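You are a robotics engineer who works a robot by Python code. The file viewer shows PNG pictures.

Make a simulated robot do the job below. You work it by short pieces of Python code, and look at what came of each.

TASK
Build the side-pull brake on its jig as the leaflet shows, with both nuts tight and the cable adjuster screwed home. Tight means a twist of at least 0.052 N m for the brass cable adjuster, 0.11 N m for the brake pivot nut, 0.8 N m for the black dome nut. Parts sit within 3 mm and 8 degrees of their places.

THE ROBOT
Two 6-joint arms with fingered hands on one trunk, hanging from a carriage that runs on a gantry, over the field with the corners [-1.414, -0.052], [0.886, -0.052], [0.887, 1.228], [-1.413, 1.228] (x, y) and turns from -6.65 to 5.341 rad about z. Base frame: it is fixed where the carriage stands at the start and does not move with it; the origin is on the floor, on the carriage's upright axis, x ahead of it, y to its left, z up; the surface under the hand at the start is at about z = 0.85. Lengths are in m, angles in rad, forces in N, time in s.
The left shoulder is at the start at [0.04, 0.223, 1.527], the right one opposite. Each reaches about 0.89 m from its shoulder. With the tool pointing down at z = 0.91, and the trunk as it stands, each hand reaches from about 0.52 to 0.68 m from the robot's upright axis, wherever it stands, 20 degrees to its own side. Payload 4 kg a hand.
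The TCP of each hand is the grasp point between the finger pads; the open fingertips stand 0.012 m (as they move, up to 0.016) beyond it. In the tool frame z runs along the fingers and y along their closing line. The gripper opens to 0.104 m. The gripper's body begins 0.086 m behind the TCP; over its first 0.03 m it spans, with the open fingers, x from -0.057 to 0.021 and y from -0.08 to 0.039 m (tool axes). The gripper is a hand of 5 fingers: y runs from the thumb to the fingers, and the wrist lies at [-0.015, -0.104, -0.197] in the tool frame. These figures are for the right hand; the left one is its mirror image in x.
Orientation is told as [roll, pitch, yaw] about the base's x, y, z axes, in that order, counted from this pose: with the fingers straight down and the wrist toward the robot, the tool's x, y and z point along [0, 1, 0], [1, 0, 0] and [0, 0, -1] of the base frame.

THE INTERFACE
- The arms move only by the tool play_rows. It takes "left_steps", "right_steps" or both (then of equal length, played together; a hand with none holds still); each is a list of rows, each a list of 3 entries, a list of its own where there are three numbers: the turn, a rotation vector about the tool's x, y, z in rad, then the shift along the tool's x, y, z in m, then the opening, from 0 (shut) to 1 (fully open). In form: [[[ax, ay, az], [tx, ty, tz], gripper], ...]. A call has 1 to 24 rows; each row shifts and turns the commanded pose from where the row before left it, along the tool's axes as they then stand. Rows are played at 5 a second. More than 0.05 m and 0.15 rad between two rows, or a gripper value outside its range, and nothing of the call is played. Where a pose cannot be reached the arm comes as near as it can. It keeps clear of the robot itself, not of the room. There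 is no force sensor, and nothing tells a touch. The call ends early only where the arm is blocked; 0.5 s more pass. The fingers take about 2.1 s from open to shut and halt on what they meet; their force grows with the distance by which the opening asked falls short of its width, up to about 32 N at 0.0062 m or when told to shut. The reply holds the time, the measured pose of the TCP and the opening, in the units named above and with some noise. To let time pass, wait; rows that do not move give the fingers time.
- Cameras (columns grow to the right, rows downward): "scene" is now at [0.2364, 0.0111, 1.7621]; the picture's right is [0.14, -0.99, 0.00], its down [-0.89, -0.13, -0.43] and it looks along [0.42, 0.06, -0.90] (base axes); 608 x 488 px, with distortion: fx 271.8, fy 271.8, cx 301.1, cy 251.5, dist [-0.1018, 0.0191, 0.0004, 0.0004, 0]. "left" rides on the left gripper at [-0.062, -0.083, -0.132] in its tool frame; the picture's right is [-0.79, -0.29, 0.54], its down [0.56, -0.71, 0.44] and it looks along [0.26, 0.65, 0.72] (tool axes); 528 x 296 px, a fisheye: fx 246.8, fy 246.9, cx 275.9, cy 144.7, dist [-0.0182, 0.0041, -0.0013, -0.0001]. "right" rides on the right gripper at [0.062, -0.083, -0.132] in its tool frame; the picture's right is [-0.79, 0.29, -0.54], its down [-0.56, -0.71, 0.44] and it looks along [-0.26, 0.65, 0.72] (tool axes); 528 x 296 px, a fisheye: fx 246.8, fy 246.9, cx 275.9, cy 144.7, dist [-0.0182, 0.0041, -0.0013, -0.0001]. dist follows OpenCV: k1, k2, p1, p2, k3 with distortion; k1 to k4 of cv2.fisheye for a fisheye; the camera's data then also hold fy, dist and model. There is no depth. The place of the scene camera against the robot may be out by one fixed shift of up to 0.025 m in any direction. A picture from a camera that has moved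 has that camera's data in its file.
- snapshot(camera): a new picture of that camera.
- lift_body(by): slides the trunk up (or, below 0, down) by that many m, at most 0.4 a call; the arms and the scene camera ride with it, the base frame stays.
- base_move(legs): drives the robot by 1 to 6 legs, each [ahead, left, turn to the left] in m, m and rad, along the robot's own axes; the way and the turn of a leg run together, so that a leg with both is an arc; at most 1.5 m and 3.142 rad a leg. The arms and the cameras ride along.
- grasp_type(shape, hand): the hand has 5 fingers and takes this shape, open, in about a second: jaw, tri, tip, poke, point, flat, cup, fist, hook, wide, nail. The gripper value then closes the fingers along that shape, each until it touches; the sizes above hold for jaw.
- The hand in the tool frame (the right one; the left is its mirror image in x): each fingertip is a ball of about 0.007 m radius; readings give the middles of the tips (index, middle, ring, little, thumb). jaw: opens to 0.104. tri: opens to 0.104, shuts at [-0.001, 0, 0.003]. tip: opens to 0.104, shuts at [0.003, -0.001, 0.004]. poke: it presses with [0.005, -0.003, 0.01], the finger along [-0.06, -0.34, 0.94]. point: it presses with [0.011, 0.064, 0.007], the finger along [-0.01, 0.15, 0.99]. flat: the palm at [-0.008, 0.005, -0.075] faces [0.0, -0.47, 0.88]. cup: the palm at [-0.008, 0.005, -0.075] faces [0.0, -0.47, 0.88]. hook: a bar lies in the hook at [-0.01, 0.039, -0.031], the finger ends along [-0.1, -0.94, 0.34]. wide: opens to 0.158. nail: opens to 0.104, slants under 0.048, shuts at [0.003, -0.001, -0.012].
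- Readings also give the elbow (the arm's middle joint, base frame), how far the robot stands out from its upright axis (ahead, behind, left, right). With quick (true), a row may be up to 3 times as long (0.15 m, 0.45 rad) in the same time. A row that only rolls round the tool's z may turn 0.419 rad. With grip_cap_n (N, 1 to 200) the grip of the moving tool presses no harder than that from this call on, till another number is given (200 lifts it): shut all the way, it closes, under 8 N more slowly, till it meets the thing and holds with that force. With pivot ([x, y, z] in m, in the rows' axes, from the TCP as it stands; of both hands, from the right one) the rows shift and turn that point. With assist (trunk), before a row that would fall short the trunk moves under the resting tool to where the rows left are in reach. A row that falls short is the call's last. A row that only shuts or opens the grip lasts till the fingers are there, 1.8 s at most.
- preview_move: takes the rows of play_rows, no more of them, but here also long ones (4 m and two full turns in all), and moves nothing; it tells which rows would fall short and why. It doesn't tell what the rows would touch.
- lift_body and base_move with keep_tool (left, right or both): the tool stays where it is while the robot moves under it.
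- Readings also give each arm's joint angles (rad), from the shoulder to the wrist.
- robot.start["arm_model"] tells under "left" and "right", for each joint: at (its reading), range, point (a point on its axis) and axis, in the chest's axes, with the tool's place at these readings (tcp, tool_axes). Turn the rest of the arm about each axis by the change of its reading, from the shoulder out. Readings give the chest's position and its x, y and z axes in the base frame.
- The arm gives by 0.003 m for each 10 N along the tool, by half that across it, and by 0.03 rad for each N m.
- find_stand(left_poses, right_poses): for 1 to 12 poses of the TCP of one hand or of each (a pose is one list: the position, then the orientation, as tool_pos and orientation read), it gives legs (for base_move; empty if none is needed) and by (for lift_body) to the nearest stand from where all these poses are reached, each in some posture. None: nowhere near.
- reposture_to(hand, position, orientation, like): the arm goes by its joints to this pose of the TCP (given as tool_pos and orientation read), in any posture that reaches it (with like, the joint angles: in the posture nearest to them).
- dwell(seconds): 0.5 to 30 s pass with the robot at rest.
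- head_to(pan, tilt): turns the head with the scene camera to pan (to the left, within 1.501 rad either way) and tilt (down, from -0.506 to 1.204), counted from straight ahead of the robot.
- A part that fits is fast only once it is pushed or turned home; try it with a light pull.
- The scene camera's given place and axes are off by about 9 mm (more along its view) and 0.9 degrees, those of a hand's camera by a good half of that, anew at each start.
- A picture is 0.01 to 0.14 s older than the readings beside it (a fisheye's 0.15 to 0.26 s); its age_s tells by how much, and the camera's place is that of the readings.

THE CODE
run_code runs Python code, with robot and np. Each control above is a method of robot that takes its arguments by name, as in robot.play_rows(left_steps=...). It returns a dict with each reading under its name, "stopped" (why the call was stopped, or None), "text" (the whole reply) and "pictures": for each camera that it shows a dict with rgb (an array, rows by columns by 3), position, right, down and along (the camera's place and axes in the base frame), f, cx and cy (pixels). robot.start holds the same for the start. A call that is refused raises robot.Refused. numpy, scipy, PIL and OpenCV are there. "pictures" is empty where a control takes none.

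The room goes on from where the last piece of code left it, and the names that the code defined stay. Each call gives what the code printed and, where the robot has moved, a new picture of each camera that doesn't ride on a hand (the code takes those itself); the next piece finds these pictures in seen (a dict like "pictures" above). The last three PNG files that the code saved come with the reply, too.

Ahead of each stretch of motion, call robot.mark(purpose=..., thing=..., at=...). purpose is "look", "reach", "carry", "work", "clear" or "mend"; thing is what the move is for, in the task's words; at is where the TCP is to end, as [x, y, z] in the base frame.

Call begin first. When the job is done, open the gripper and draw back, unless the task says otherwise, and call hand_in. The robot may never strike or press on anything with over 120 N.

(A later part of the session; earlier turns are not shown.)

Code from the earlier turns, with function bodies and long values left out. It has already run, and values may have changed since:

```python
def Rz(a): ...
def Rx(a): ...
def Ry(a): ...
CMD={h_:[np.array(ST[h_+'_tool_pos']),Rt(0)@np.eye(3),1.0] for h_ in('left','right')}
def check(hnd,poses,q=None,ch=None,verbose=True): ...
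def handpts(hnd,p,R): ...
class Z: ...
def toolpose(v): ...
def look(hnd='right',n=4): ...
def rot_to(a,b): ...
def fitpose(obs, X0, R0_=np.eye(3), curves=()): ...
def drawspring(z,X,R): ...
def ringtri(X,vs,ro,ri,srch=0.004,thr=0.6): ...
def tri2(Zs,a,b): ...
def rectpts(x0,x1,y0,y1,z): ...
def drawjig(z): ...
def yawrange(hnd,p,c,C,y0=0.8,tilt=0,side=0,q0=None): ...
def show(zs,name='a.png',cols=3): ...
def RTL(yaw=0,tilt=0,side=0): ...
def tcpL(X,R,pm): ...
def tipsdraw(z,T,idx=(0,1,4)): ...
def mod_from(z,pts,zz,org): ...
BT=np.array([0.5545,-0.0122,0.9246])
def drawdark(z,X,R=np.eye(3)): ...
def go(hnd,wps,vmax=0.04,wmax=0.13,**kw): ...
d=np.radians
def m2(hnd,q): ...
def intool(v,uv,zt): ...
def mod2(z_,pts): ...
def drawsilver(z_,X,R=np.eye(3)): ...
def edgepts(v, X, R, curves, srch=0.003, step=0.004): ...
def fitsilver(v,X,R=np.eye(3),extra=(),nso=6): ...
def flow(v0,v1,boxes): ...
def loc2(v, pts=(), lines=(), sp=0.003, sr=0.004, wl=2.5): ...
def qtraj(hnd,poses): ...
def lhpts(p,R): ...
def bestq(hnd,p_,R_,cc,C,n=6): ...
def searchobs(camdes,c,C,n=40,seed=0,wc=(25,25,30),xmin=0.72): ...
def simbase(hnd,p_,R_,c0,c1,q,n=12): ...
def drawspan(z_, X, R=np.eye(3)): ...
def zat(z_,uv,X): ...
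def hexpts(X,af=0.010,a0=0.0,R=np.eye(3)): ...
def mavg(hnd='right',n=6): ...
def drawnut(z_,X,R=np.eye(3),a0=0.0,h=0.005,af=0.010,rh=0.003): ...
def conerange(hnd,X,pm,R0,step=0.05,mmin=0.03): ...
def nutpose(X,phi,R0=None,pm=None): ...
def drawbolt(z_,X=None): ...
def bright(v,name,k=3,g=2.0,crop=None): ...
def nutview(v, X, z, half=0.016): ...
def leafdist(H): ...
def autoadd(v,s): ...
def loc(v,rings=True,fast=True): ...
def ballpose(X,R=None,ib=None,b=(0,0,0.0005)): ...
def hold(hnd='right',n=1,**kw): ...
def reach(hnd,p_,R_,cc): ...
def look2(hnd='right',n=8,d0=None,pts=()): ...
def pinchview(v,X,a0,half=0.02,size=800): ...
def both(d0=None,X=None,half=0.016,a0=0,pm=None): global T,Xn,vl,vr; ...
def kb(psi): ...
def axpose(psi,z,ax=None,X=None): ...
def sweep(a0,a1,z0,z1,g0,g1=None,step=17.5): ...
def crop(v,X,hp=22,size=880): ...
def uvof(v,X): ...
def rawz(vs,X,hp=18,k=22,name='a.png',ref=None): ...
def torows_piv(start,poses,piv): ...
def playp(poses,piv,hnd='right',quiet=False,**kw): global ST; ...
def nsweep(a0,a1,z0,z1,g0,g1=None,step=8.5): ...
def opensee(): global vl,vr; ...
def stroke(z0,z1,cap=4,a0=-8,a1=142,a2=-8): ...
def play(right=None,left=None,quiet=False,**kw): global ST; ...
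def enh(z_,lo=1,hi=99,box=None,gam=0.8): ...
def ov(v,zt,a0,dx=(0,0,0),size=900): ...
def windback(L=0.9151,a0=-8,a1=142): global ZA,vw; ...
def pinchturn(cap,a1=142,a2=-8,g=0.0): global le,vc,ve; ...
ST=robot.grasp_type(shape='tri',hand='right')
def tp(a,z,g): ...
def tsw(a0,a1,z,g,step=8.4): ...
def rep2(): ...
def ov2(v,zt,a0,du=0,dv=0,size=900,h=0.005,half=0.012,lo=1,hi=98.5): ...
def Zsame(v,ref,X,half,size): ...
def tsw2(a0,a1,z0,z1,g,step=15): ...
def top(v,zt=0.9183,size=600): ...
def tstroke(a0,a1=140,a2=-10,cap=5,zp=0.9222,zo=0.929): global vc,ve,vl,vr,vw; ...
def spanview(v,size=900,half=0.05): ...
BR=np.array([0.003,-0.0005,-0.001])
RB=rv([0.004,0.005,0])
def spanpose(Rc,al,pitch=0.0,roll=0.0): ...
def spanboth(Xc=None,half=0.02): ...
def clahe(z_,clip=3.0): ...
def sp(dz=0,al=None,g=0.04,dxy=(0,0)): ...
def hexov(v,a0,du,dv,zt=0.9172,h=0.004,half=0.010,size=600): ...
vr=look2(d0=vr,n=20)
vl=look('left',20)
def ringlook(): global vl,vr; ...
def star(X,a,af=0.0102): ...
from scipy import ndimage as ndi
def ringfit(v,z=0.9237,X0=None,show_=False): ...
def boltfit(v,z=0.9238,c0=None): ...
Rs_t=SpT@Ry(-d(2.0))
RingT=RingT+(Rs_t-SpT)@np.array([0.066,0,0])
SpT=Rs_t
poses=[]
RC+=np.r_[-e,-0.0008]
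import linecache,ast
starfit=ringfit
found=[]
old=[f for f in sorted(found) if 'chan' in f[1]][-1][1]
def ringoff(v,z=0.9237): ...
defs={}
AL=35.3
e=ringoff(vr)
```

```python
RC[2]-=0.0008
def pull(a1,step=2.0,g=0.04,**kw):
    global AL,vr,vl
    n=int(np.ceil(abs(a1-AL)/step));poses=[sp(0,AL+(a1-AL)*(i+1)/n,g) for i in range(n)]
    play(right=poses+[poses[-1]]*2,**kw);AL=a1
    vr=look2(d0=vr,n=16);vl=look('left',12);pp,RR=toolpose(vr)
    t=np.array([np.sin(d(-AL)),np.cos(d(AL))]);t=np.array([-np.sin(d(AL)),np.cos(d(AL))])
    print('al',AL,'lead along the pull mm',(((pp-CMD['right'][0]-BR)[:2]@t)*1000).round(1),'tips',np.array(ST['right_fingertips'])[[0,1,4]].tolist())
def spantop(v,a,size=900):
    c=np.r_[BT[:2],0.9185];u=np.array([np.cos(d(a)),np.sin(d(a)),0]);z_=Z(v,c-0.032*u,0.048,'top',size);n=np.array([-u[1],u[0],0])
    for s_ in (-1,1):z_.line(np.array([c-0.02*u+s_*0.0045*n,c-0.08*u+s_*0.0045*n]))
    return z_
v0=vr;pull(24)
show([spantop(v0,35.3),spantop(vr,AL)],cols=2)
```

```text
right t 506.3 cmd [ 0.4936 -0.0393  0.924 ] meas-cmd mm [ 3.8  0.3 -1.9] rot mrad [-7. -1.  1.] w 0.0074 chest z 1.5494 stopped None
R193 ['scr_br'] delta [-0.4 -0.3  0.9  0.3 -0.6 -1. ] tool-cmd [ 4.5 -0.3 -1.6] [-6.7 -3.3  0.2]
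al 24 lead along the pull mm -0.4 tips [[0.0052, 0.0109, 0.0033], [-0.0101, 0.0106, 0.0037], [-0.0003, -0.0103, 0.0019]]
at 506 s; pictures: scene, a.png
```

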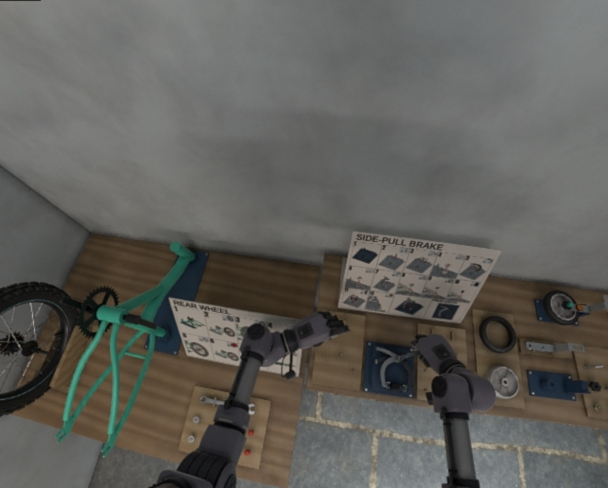

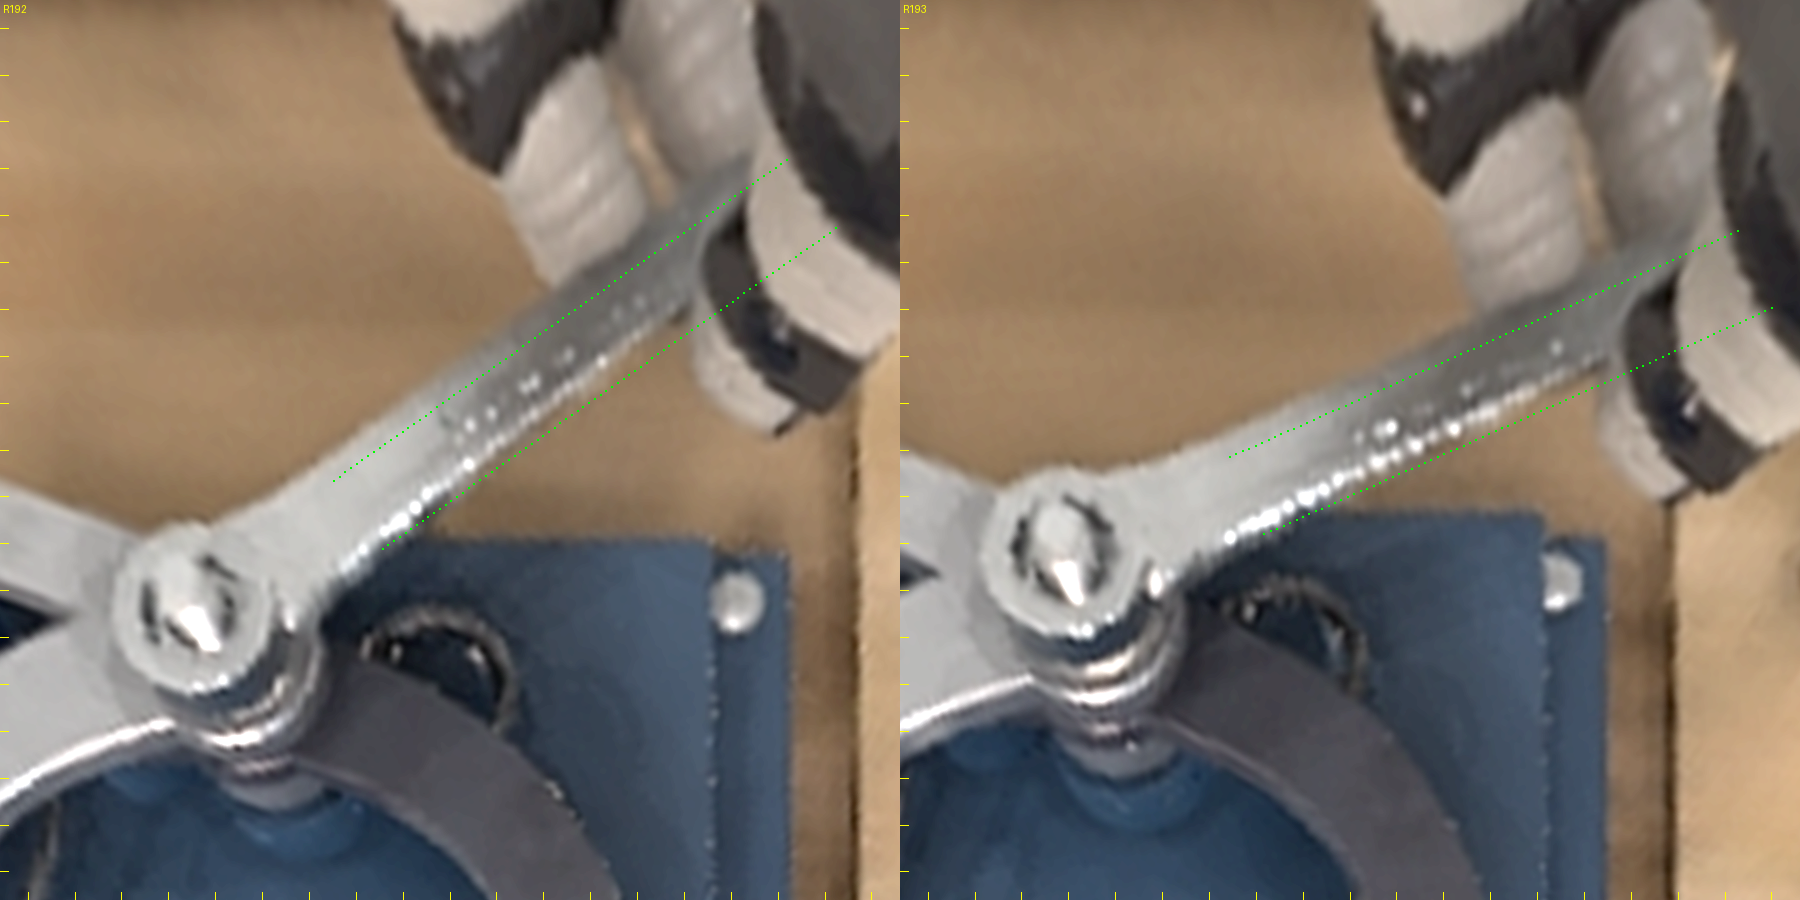

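```python
def pulls(aend,stepdeg=8,g=0.04,lim=0.0122,lagmax=1.3):
    global AL
    while AL>aend+0.01:
        a1=max(aend,AL-stepdeg);n=int(np.ceil((AL-a1)/4.1));poses=[sp(0,AL+(a1-AL)*(i+1)/n,g) for i in range(n)]
        play(right=poses,quiet=True);AL=a1
        m=mavg(n=1)[0]/1000;t=np.array([-np.sin(d(AL)),np.cos(d(AL))]);lag=-((m-BR)[:2]@t)*1000;T_=np.array(ST['right_fingertips'])
        print('al %.1f lag %.1f'%(AL,lag),m.round(4),'tips y',T_[[0,1,4],1],'w',ST['right_width'])
        if T_[[0,1],1].mean()>lim or lag>lagmax+1.0:return True
    return False
st=pulls(-25)
vr=look2(d0=vr,n=16);vl=look('left',12)
show([spantop(vr,AL),enh(Zsame(vl,'L140',BT-[0,0,0.004],0.03,900),0.5,99.5)],cols=2)
```

```text
al 16.0 lag -0.6 [ 0.0034  0.0003 -0.0013] tips y [ 0.0109  0.0106 -0.0103] w 0.0074
al 8.0 lag 0.1 [ 0.0029 -0.0006 -0.0005] tips y [ 0.0109  0.0106 -0.0103] w 0.0081
al 0.0 lag 0.3 [ 0.0041 -0.0008 -0.0008] tips y [ 0.0109  0.0106 -0.0103] w 0.0081
al -8.0 lag 0.0 [ 0.004  -0.0006 -0.0006] tips y [ 0.0109  0.0106 -0.0103] w 0.0082
al -16.0 lag -0.8 [ 0.0038  0.0001 -0.0016] tips y [ 0.0109  0.0106 -0.0103] w 0.0082
al -24.0 lag 0.3 [ 0.002  -0.0003 -0.0016] tips y [ 0.0109  0.0106 -0.0111] w 0.007
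al -25.0 lag -0.4 [ 0.0034 -0.0003 -0.0008] tips y [ 0.0109  0.0106 -0.0095] w 0.0063
R194 ['scr_bl', 'scr_fl'] delta [-0.8  0.7  1.3 -1.8 -1.5 -2. ] tool-cmd [ 1.7 -2.  -2.7] [-3.  -2.6  3.7]
at 511 s; pictures: scene, a.png
```

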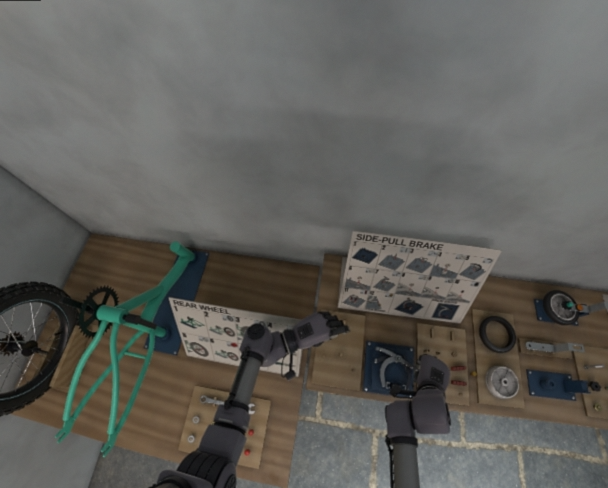

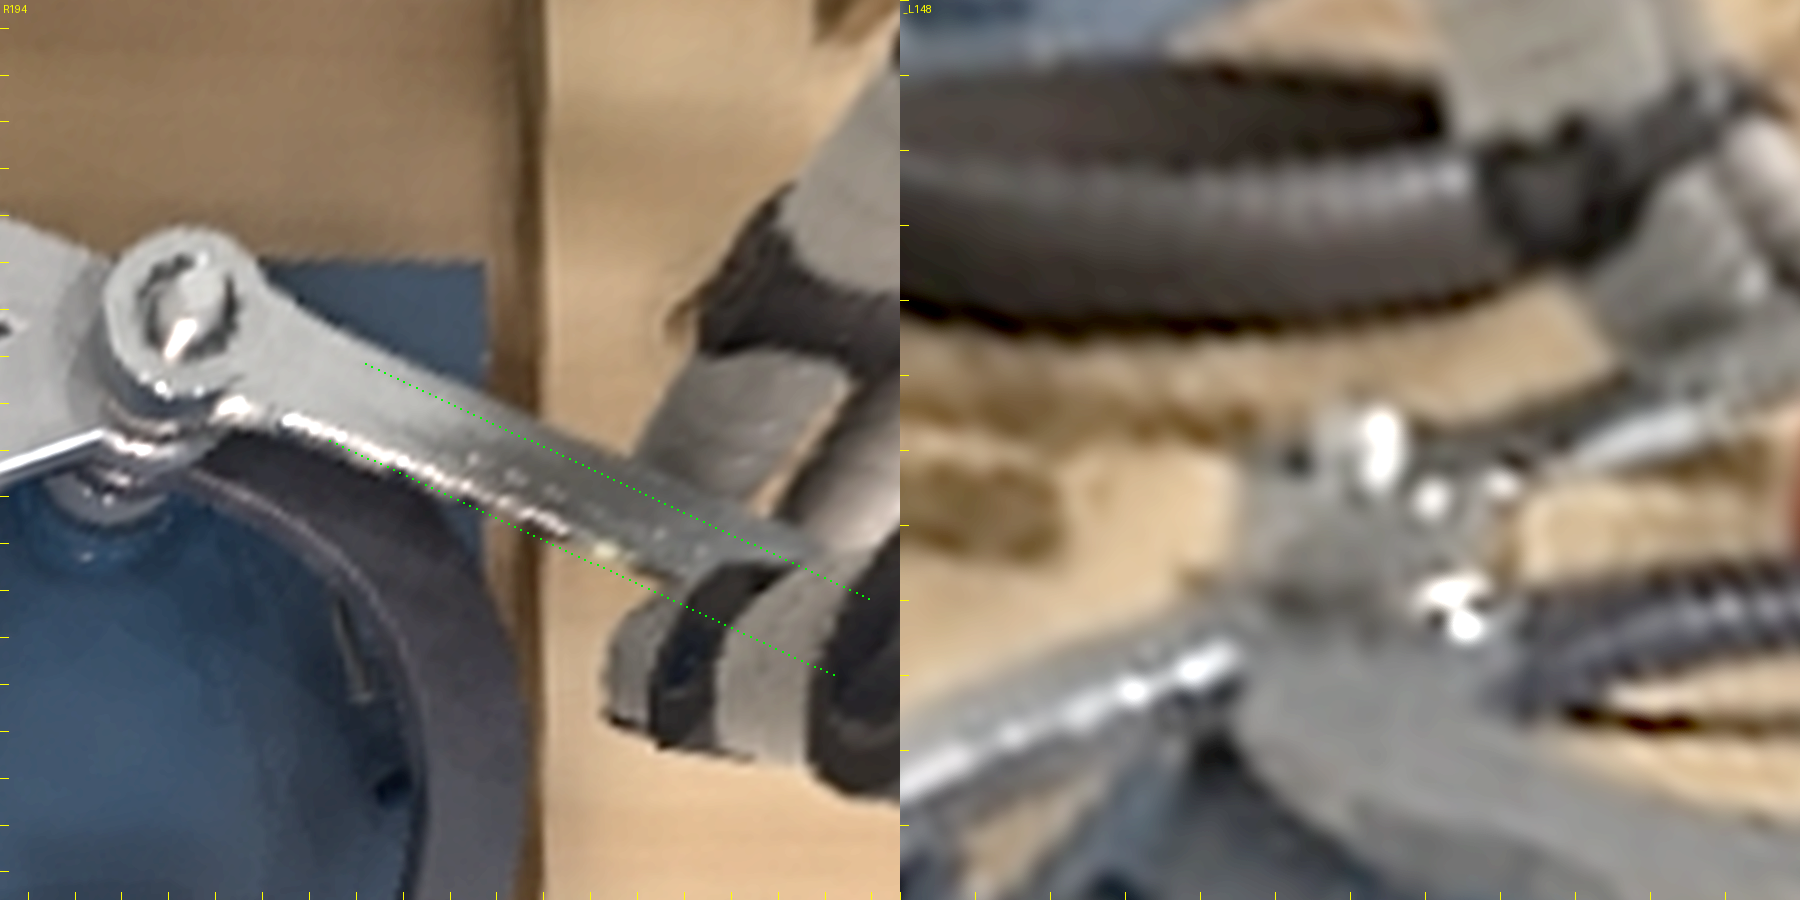

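```python
vr=look2(d0=vr,n=30);vl=look('left',30);Xc=BT-[0,0,0.006]
show([enh(Z(v,Xc,0.014,'side',600),0.5,99) for v in ('R192','R193',vr)]+[enh(Zsame(v,'L140',Xc,0.014,600),0.5,99) for v in ('L146','L147',vl)],cols=3)
```

```text
R195 ['scr_bl', 'scr_fl'] delta [-0.9  0.7  1.9 -1.8 -1.6 -2.3] tool-cmd [ 1.6 -2.2 -2.9] [-3.1 -2.6  4.2]
at 511 s; pictures: a.png
```

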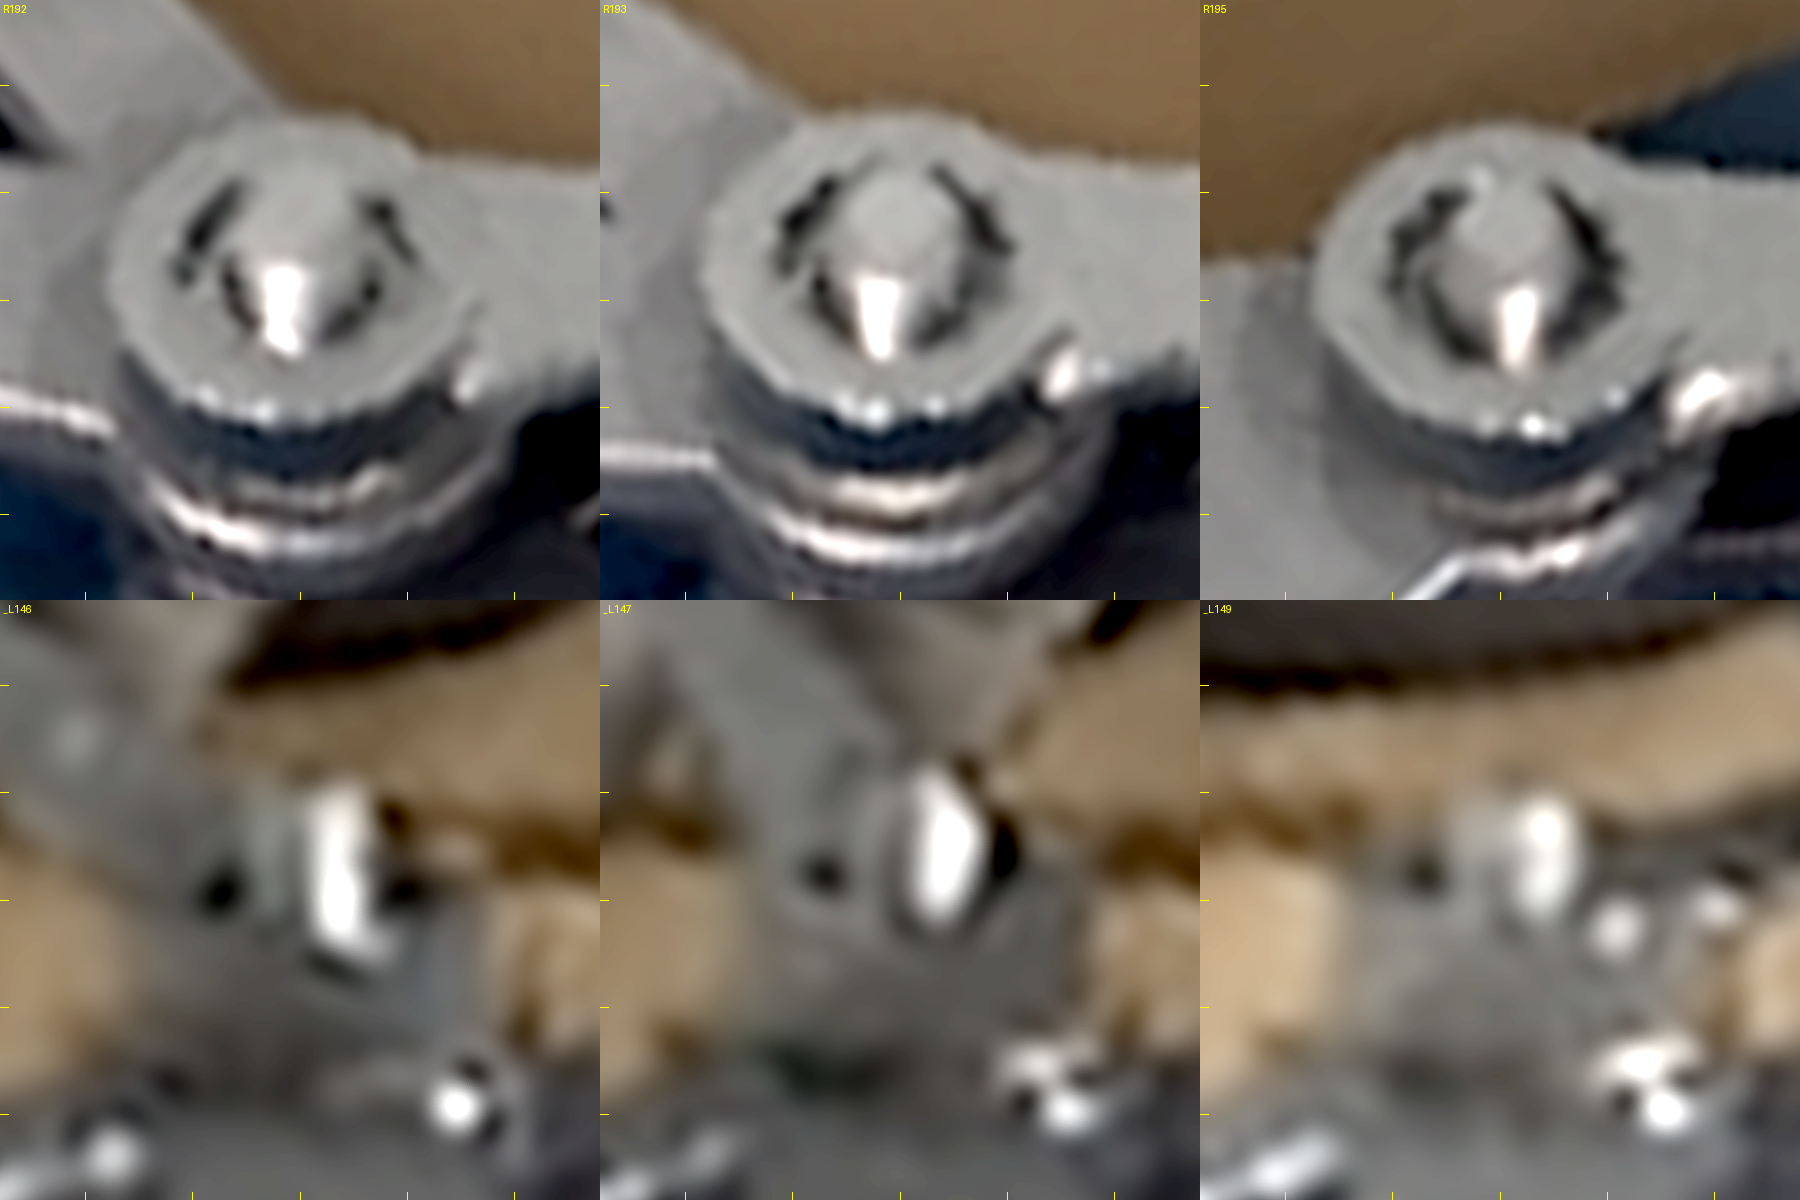

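```python
play(right=[sp(0.002,-24.5),sp(0.005,-24.5),sp(0.009,-24.5),sp(0.013,-23)]+[sp(0.0155,a) for a in (-18,-11)]+[sp(0.0155,-11)],quiet=True);AL=-11
vq=look2(d0=vr,n=12);lq=look('left',12)
pp,RR=toolpose(vq);Xr=pp+RR@RingT;Rs=RR@SpT
show([drawspan(Z(vq,BT,0.02,'side',800),Xr,Rs),drawspan(Zsame(lq,'L140',BT,0.02,800),Xr,Rs)],cols=2)
```

```text
R196 ['scr_bl', 'scr_fl'] delta [-0.2 -0.5  2.1  0.8 -0.2 -1.6] tool-cmd [ 3.9 -2.  -2.6] [-10.5  -4.9   5.8]
at 513 s; pictures: scene, a.png
```

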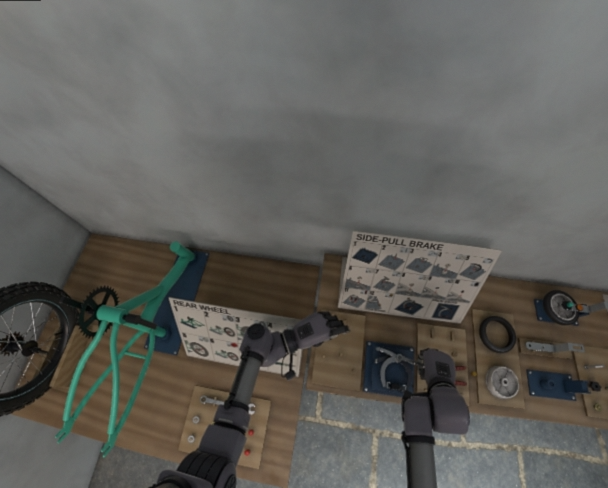

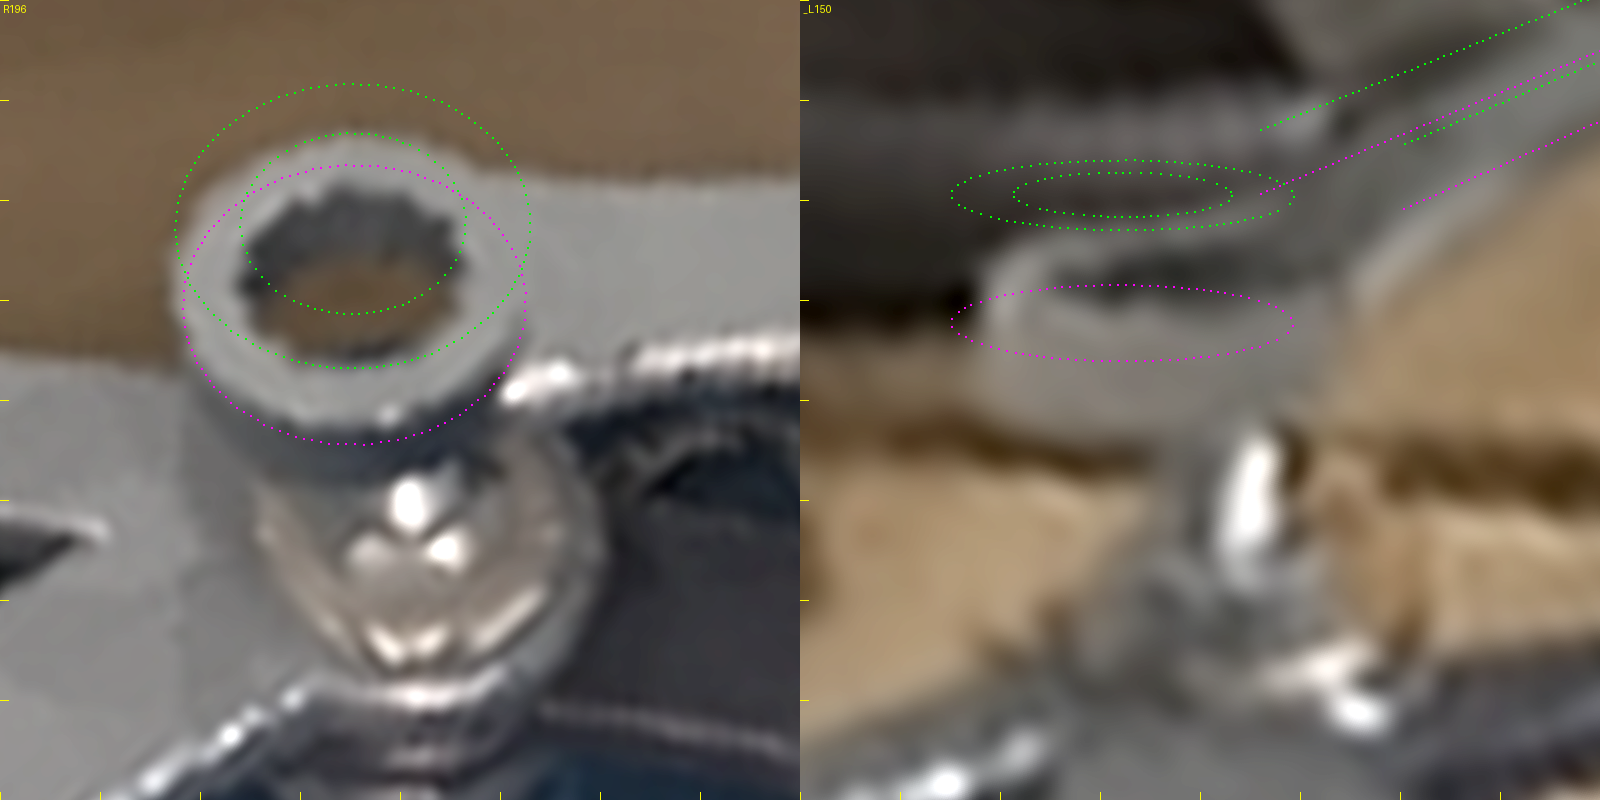

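```python
def zray(z_,px):
    c0=z_.px(np.array([z_.X]))[0];cu=z_.px(np.array([z_.X+z_.U*0.001]))[0]-c0;cv_=z_.px(np.array([z_.X+z_.V*0.001]))[0]-c0
    ab=np.linalg.solve(np.c_[cu,cv_],np.array(px,float)-c0);P=z_.X+0.001*(ab[0]*z_.U+ab[1]*z_.V);o=np.array(z_.p['position']);return o,(P-o)/np.linalg.norm(P-o)
def meet(rays):
    A=sum(np.eye(3)-np.outer(u,u) for o,u in rays);b=sum((np.eye(3)-np.outer(u,u))@o for o,u in rays);x=np.linalg.solve(A,b)
    return x,[round(1000*np.linalg.norm(np.cross(x-o,u)),2) for o,u in rays]
za,zb=Z(vq,BT,0.02,'side',800),Zsame(lq,'L140',BT,0.02,800)
Xt,res=meet([zray(za,(350-7,277)),zray(zb,(352-25,283))]);print(Xt,res,'model top',Xr+[0,0,0.00325])
pit=np.arcsin((Xr[2]+0.00325-Xt[2])/0.066);print('pitch',np.degrees(pit))
SpT=SpT@Ry(pit);Rs=RR@SpT;RingT=RR.T@(Xt-Rs[:,2]*0.00325-pp);print(RingT,Rs[:,2])
def spanpose(Rc,al,pitch=0.0,roll=0.0):
    Rs=Rz(al)@Ry(pitch)@Rx(roll);R=Rs@SpT.T;a=np.degrees(al);A=[-25,-11,24,38,62,71,100]
    b=np.array([np.interp(a,A,[2.4,3.6,4.4,4.2,3.3,3.3,2.6]),np.interp(a,A,[-2.1,-1.8,-0.3,0.2,0.4,0.6,1.2]),np.interp(a,A,[-2.6,-2.4,-1.7,-1.6,-1.4,-1.2,-1.2])])/1000
    return np.array(Rc)-R@RingT-b,RB@R
RC=np.array([BT[0],BT[1],0.9305]);AL=101
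poses=[spanpose(RC+[0,0,0.002],d(-4),pit*0.5)+(0.04,)]+[sp(0.002,a) for a in np.linspace(3,AL,14)]+[sp(0)]*3
check('right',poses);print(leafdist(handpts('right',*poses[-1][:2]))[0].min())
play(right=poses)
vr=look2(d0=vr,n=20);vl=look('left',20)
def spanboth(Xc=None,half=0.02):
    global za,zb
    pp,RR=toolpose(vr);Xr=pp+RR@RingT;Rs=RR@SpT;print('ring',Xr.round(4),'al',np.degrees(np.arctan2(Rs[1,0],Rs[0,0])).round(1),'up',Rs[:,2].round(3))
    Xc=BT if Xc is None else Xc;za,zb=enh(Z(vr,Xc,half,'side',800),0.5,99.5),enh(Zsame(vl,'L140',Xc,half,800),0.5,99.5)
    show([za,zb,drawbolt(drawspan(Z(vr,Xc,half,'side',800),Xr,Rs)),drawbolt(drawspan(Zsame(vl,'L140',Xc,half,800),Xr,Rs))],cols=2)
spanboth()
```

```text
[ 0.5565 -0.0156  0.9309] [np.float64(0.17), np.float64(0.17)] model top [ 0.5559 -0.0158  0.9352]
pitch 3.7006245245166274
[0.0642 0.0047 0.0036] [ 0.0635 -0.0055  0.998 ]
check right n 18 err 0.0000 margin 0.29 jump 0.22 q [ 0.17  0.16  1.34  0.82 -1.69 -1.86]
0.09650665889413802
right t 516.9 cmd [ 0.5637 -0.0766  0.9368] meas-cmd mm [ 4.1 -0.2 -0.3] rot mrad [-6. -6.  3.] w 0.0075 chest z 1.5494 stopped None
R197 ['scr_bl', 'scr_br'] delta [ 0.1 -0.3  1.8 -0.2  0.6 -1.5] tool-cmd [ 2.6  0.9 -2.8] [-7.3 -4.9  5.2]
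ring [ 0.5541 -0.0126  0.9287] al 101.3 up [0.    0.003 1.   ]
at 517 s; pictures: scene, a.png
```

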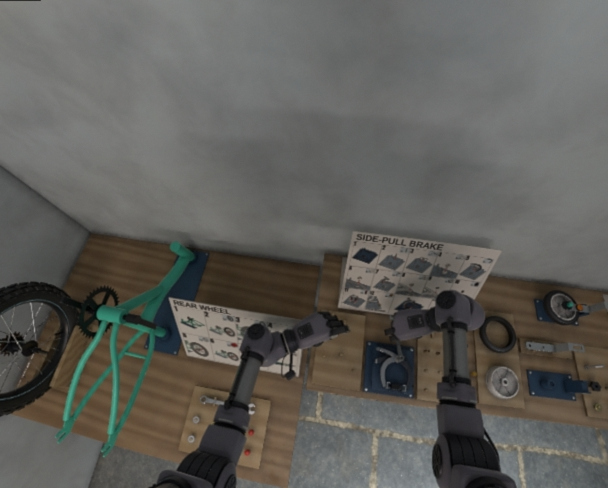

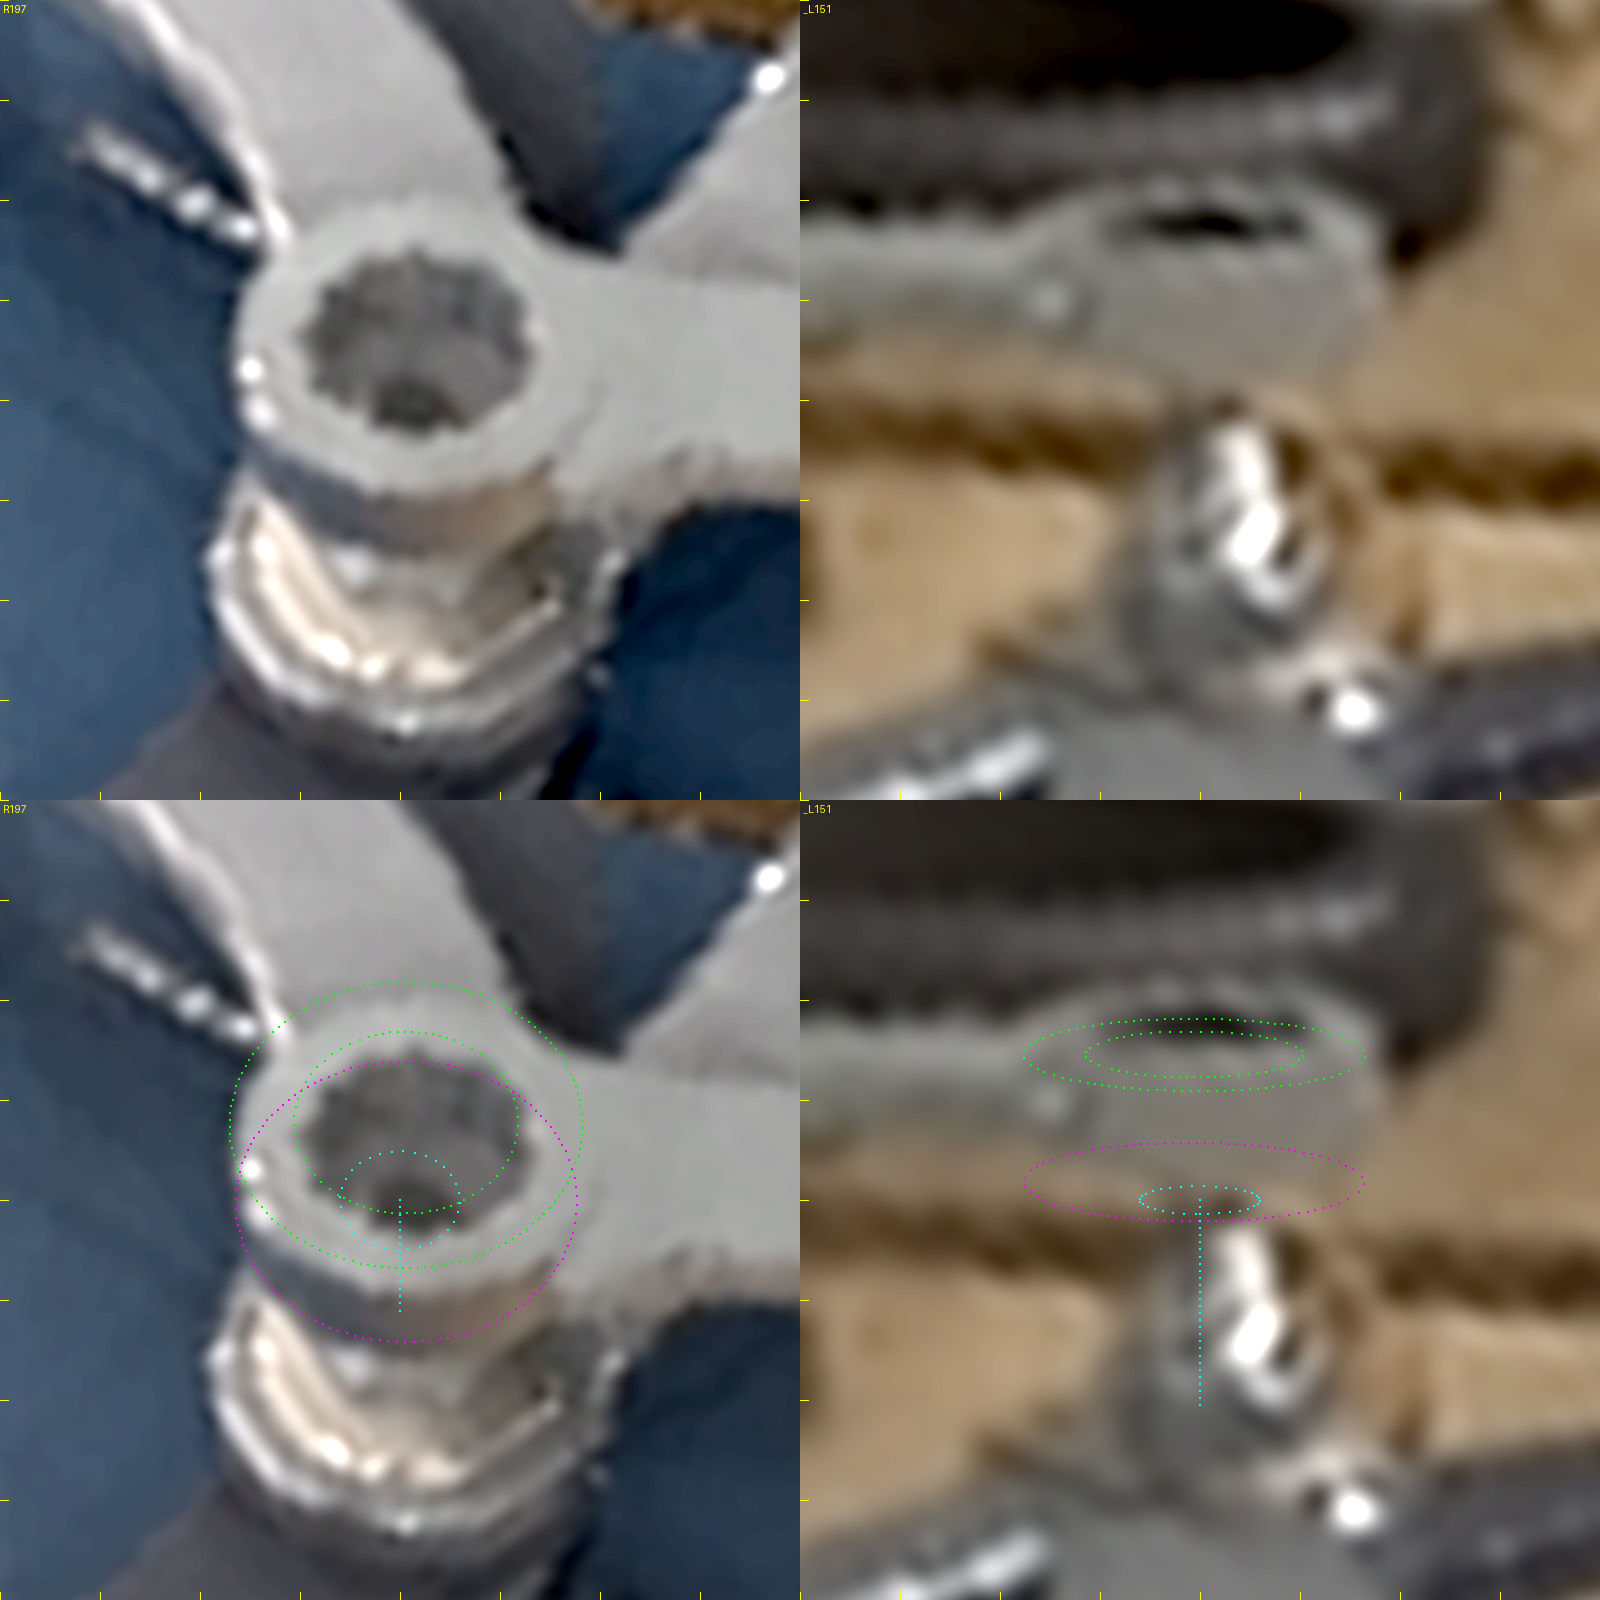

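```python
RC[:2]+=0.00055*np.array([np.cos(d(103)),np.sin(d(103))])+0.001*np.array([np.cos(d(16)),np.sin(d(16))])
AL=99.5
play(right=[sp(-0.002,100.5),sp(-0.005,100),sp(-0.008),sp(-0.0093),sp(-0.0093),sp(-0.0093)]);RC[2]-=0.0093
ringlook();e=ringoff(vr,0.9243)
```

```text
right t 518.2 cmd [ 0.5629 -0.0761  0.9275] meas-cmd mm [ 4.8 -1.  -0. ] rot mrad [-3. -4.  7.] w 0.0075 chest z 1.5494 stopped None
R198 ['scr_bl', 'scr_br', 'scr_fr'] delta [ 0.2 -0.1  0.8 -0.2  0.2 -1.1] tool-cmd [ 3.1  1.6 -1.2] [-4.9 -3.5  5.6]
ring [ 0.5554 -0.011   0.9211] al 99.8
R198 ring-bolt mm [-0.8  0.3] notch 10.1
at 518 s; pictures: scene, a.png
```

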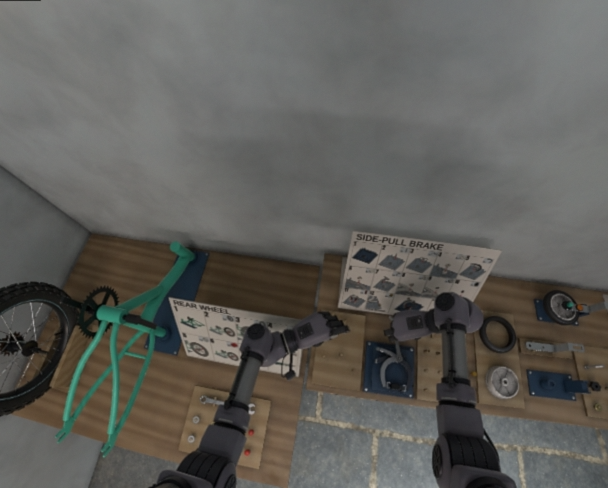

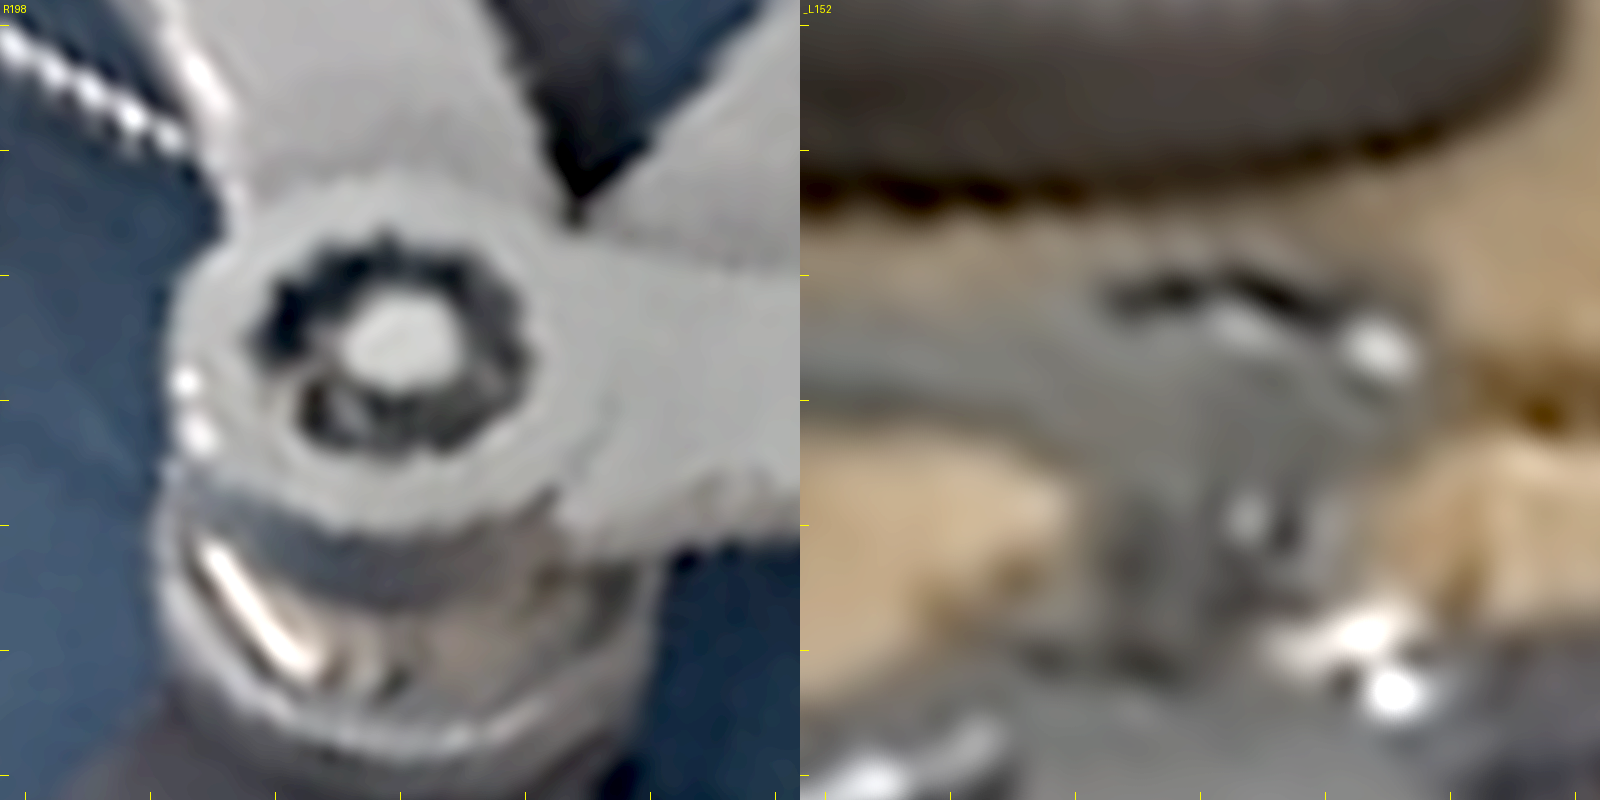

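```python
RC[:2]+=[0.00085,-0.0002]
play(right=[sp(-0.001,99),sp(-0.0025,98.3),sp(-0.004,97.4),sp(-0.0045,96.4),sp(-0.0045,95.4),sp(-0.0045,94.4),sp(-0.0045,94.4),sp(-0.0045,94.4)]);RC[2]-=0.0045;AL=94.4
ringlook();e=ringoff(vr)
```

```text
right t 520.1 cmd [ 0.5579 -0.0768  0.923 ] meas-cmd mm [ 4.7 -0.7 -0.8] rot mrad [-3. -4.  7.] w 0.0075 chest z 1.5494 stopped None
R199 ['scr_bl', 'scr_br', 'scr_fr'] delta [ 1.1 -0.2 -0.1  0.3  1.4 -1. ] tool-cmd [ 3.6  1.3 -1.9] [ 0.2 -4.7  7.3]
ring [ 0.5566 -0.0114  0.9163] al 94.8
R199 ring-bolt mm [-1.4 -0.4] notch 3.9
at 520 s; pictures: scene, a.png
```

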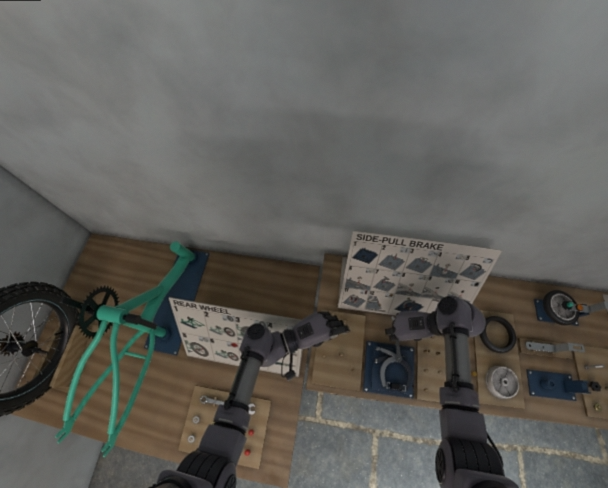

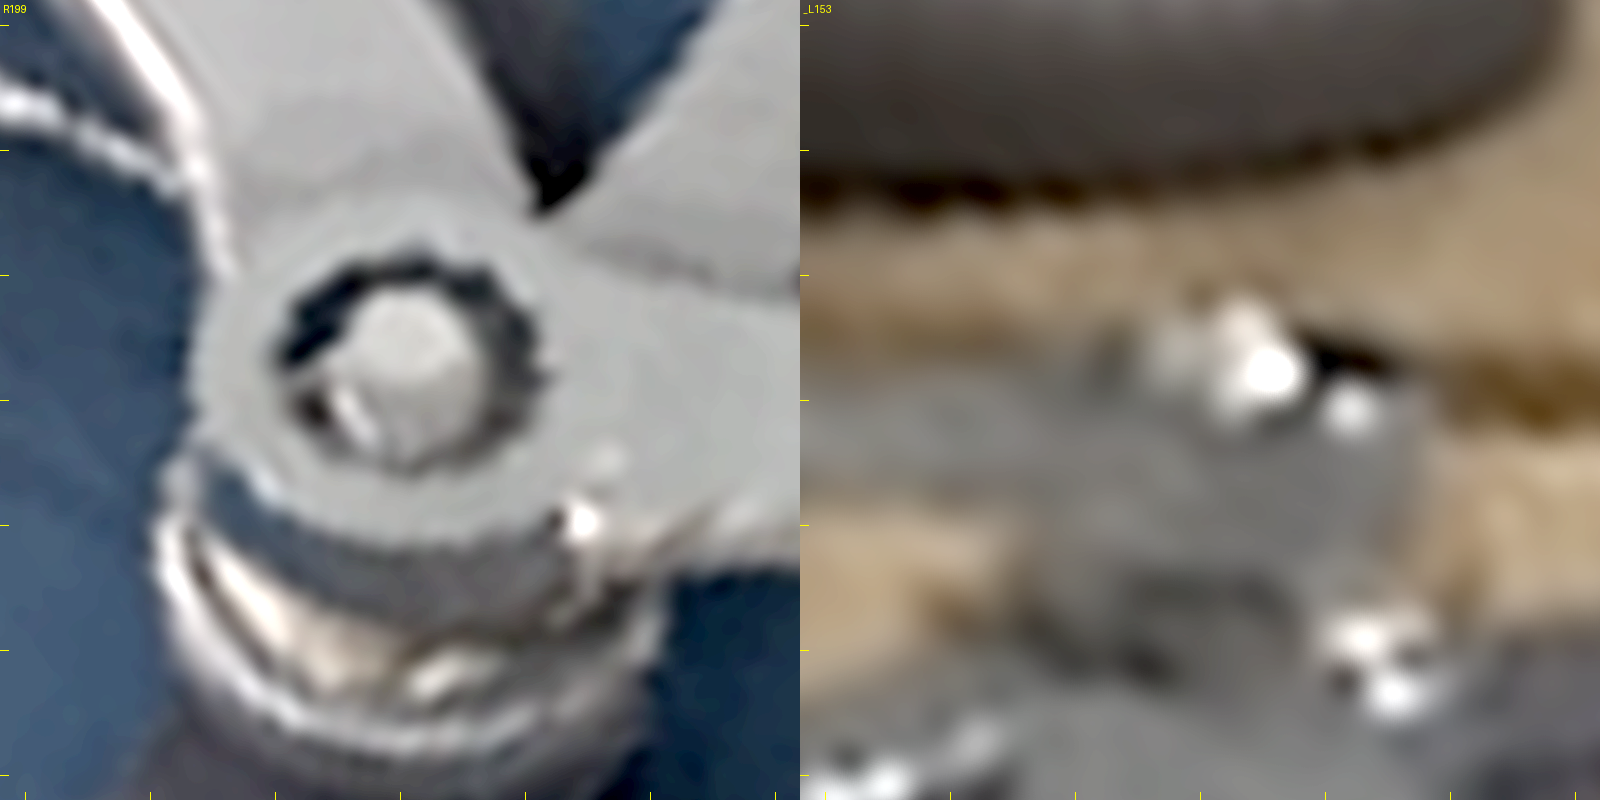

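```python
play(right=[sp(-0.001,94.8),sp(-0.002,94)],quiet=True);RC[2]-=0.002;AL=94
st=pulls(62)
ringlook()
```

```text
al 86.0 lag 1.1 [ 0.0042  0.0004 -0.0006] tips y [ 0.0109  0.0101 -0.011 ] w 0.0079
al 78.0 lag -0.2 [ 0.0028 -0.0005 -0.0005] tips y [ 0.0109  0.008  -0.011 ] w 0.0084
al 70.0 lag -0.3 [0.0029 0.0001 0.0007] tips y [ 0.0109  0.008  -0.011 ] w 0.0084
al 62.0 lag 0.5 [ 0.0035 -0.0007  0.0004] tips y [ 0.0109  0.008  -0.011 ] w 0.0084
R200 ['scr_br', 'scr_fr'] delta [ 0.5  0.1  1.  -0.3  0.4 -1.4] tool-cmd [ 3.3 -0.1 -1. ] [-3.7 -3.8  3.4]
ring [ 0.556 -0.012  0.915] al 62.2
at 524 s; pictures: scene, a.png
```

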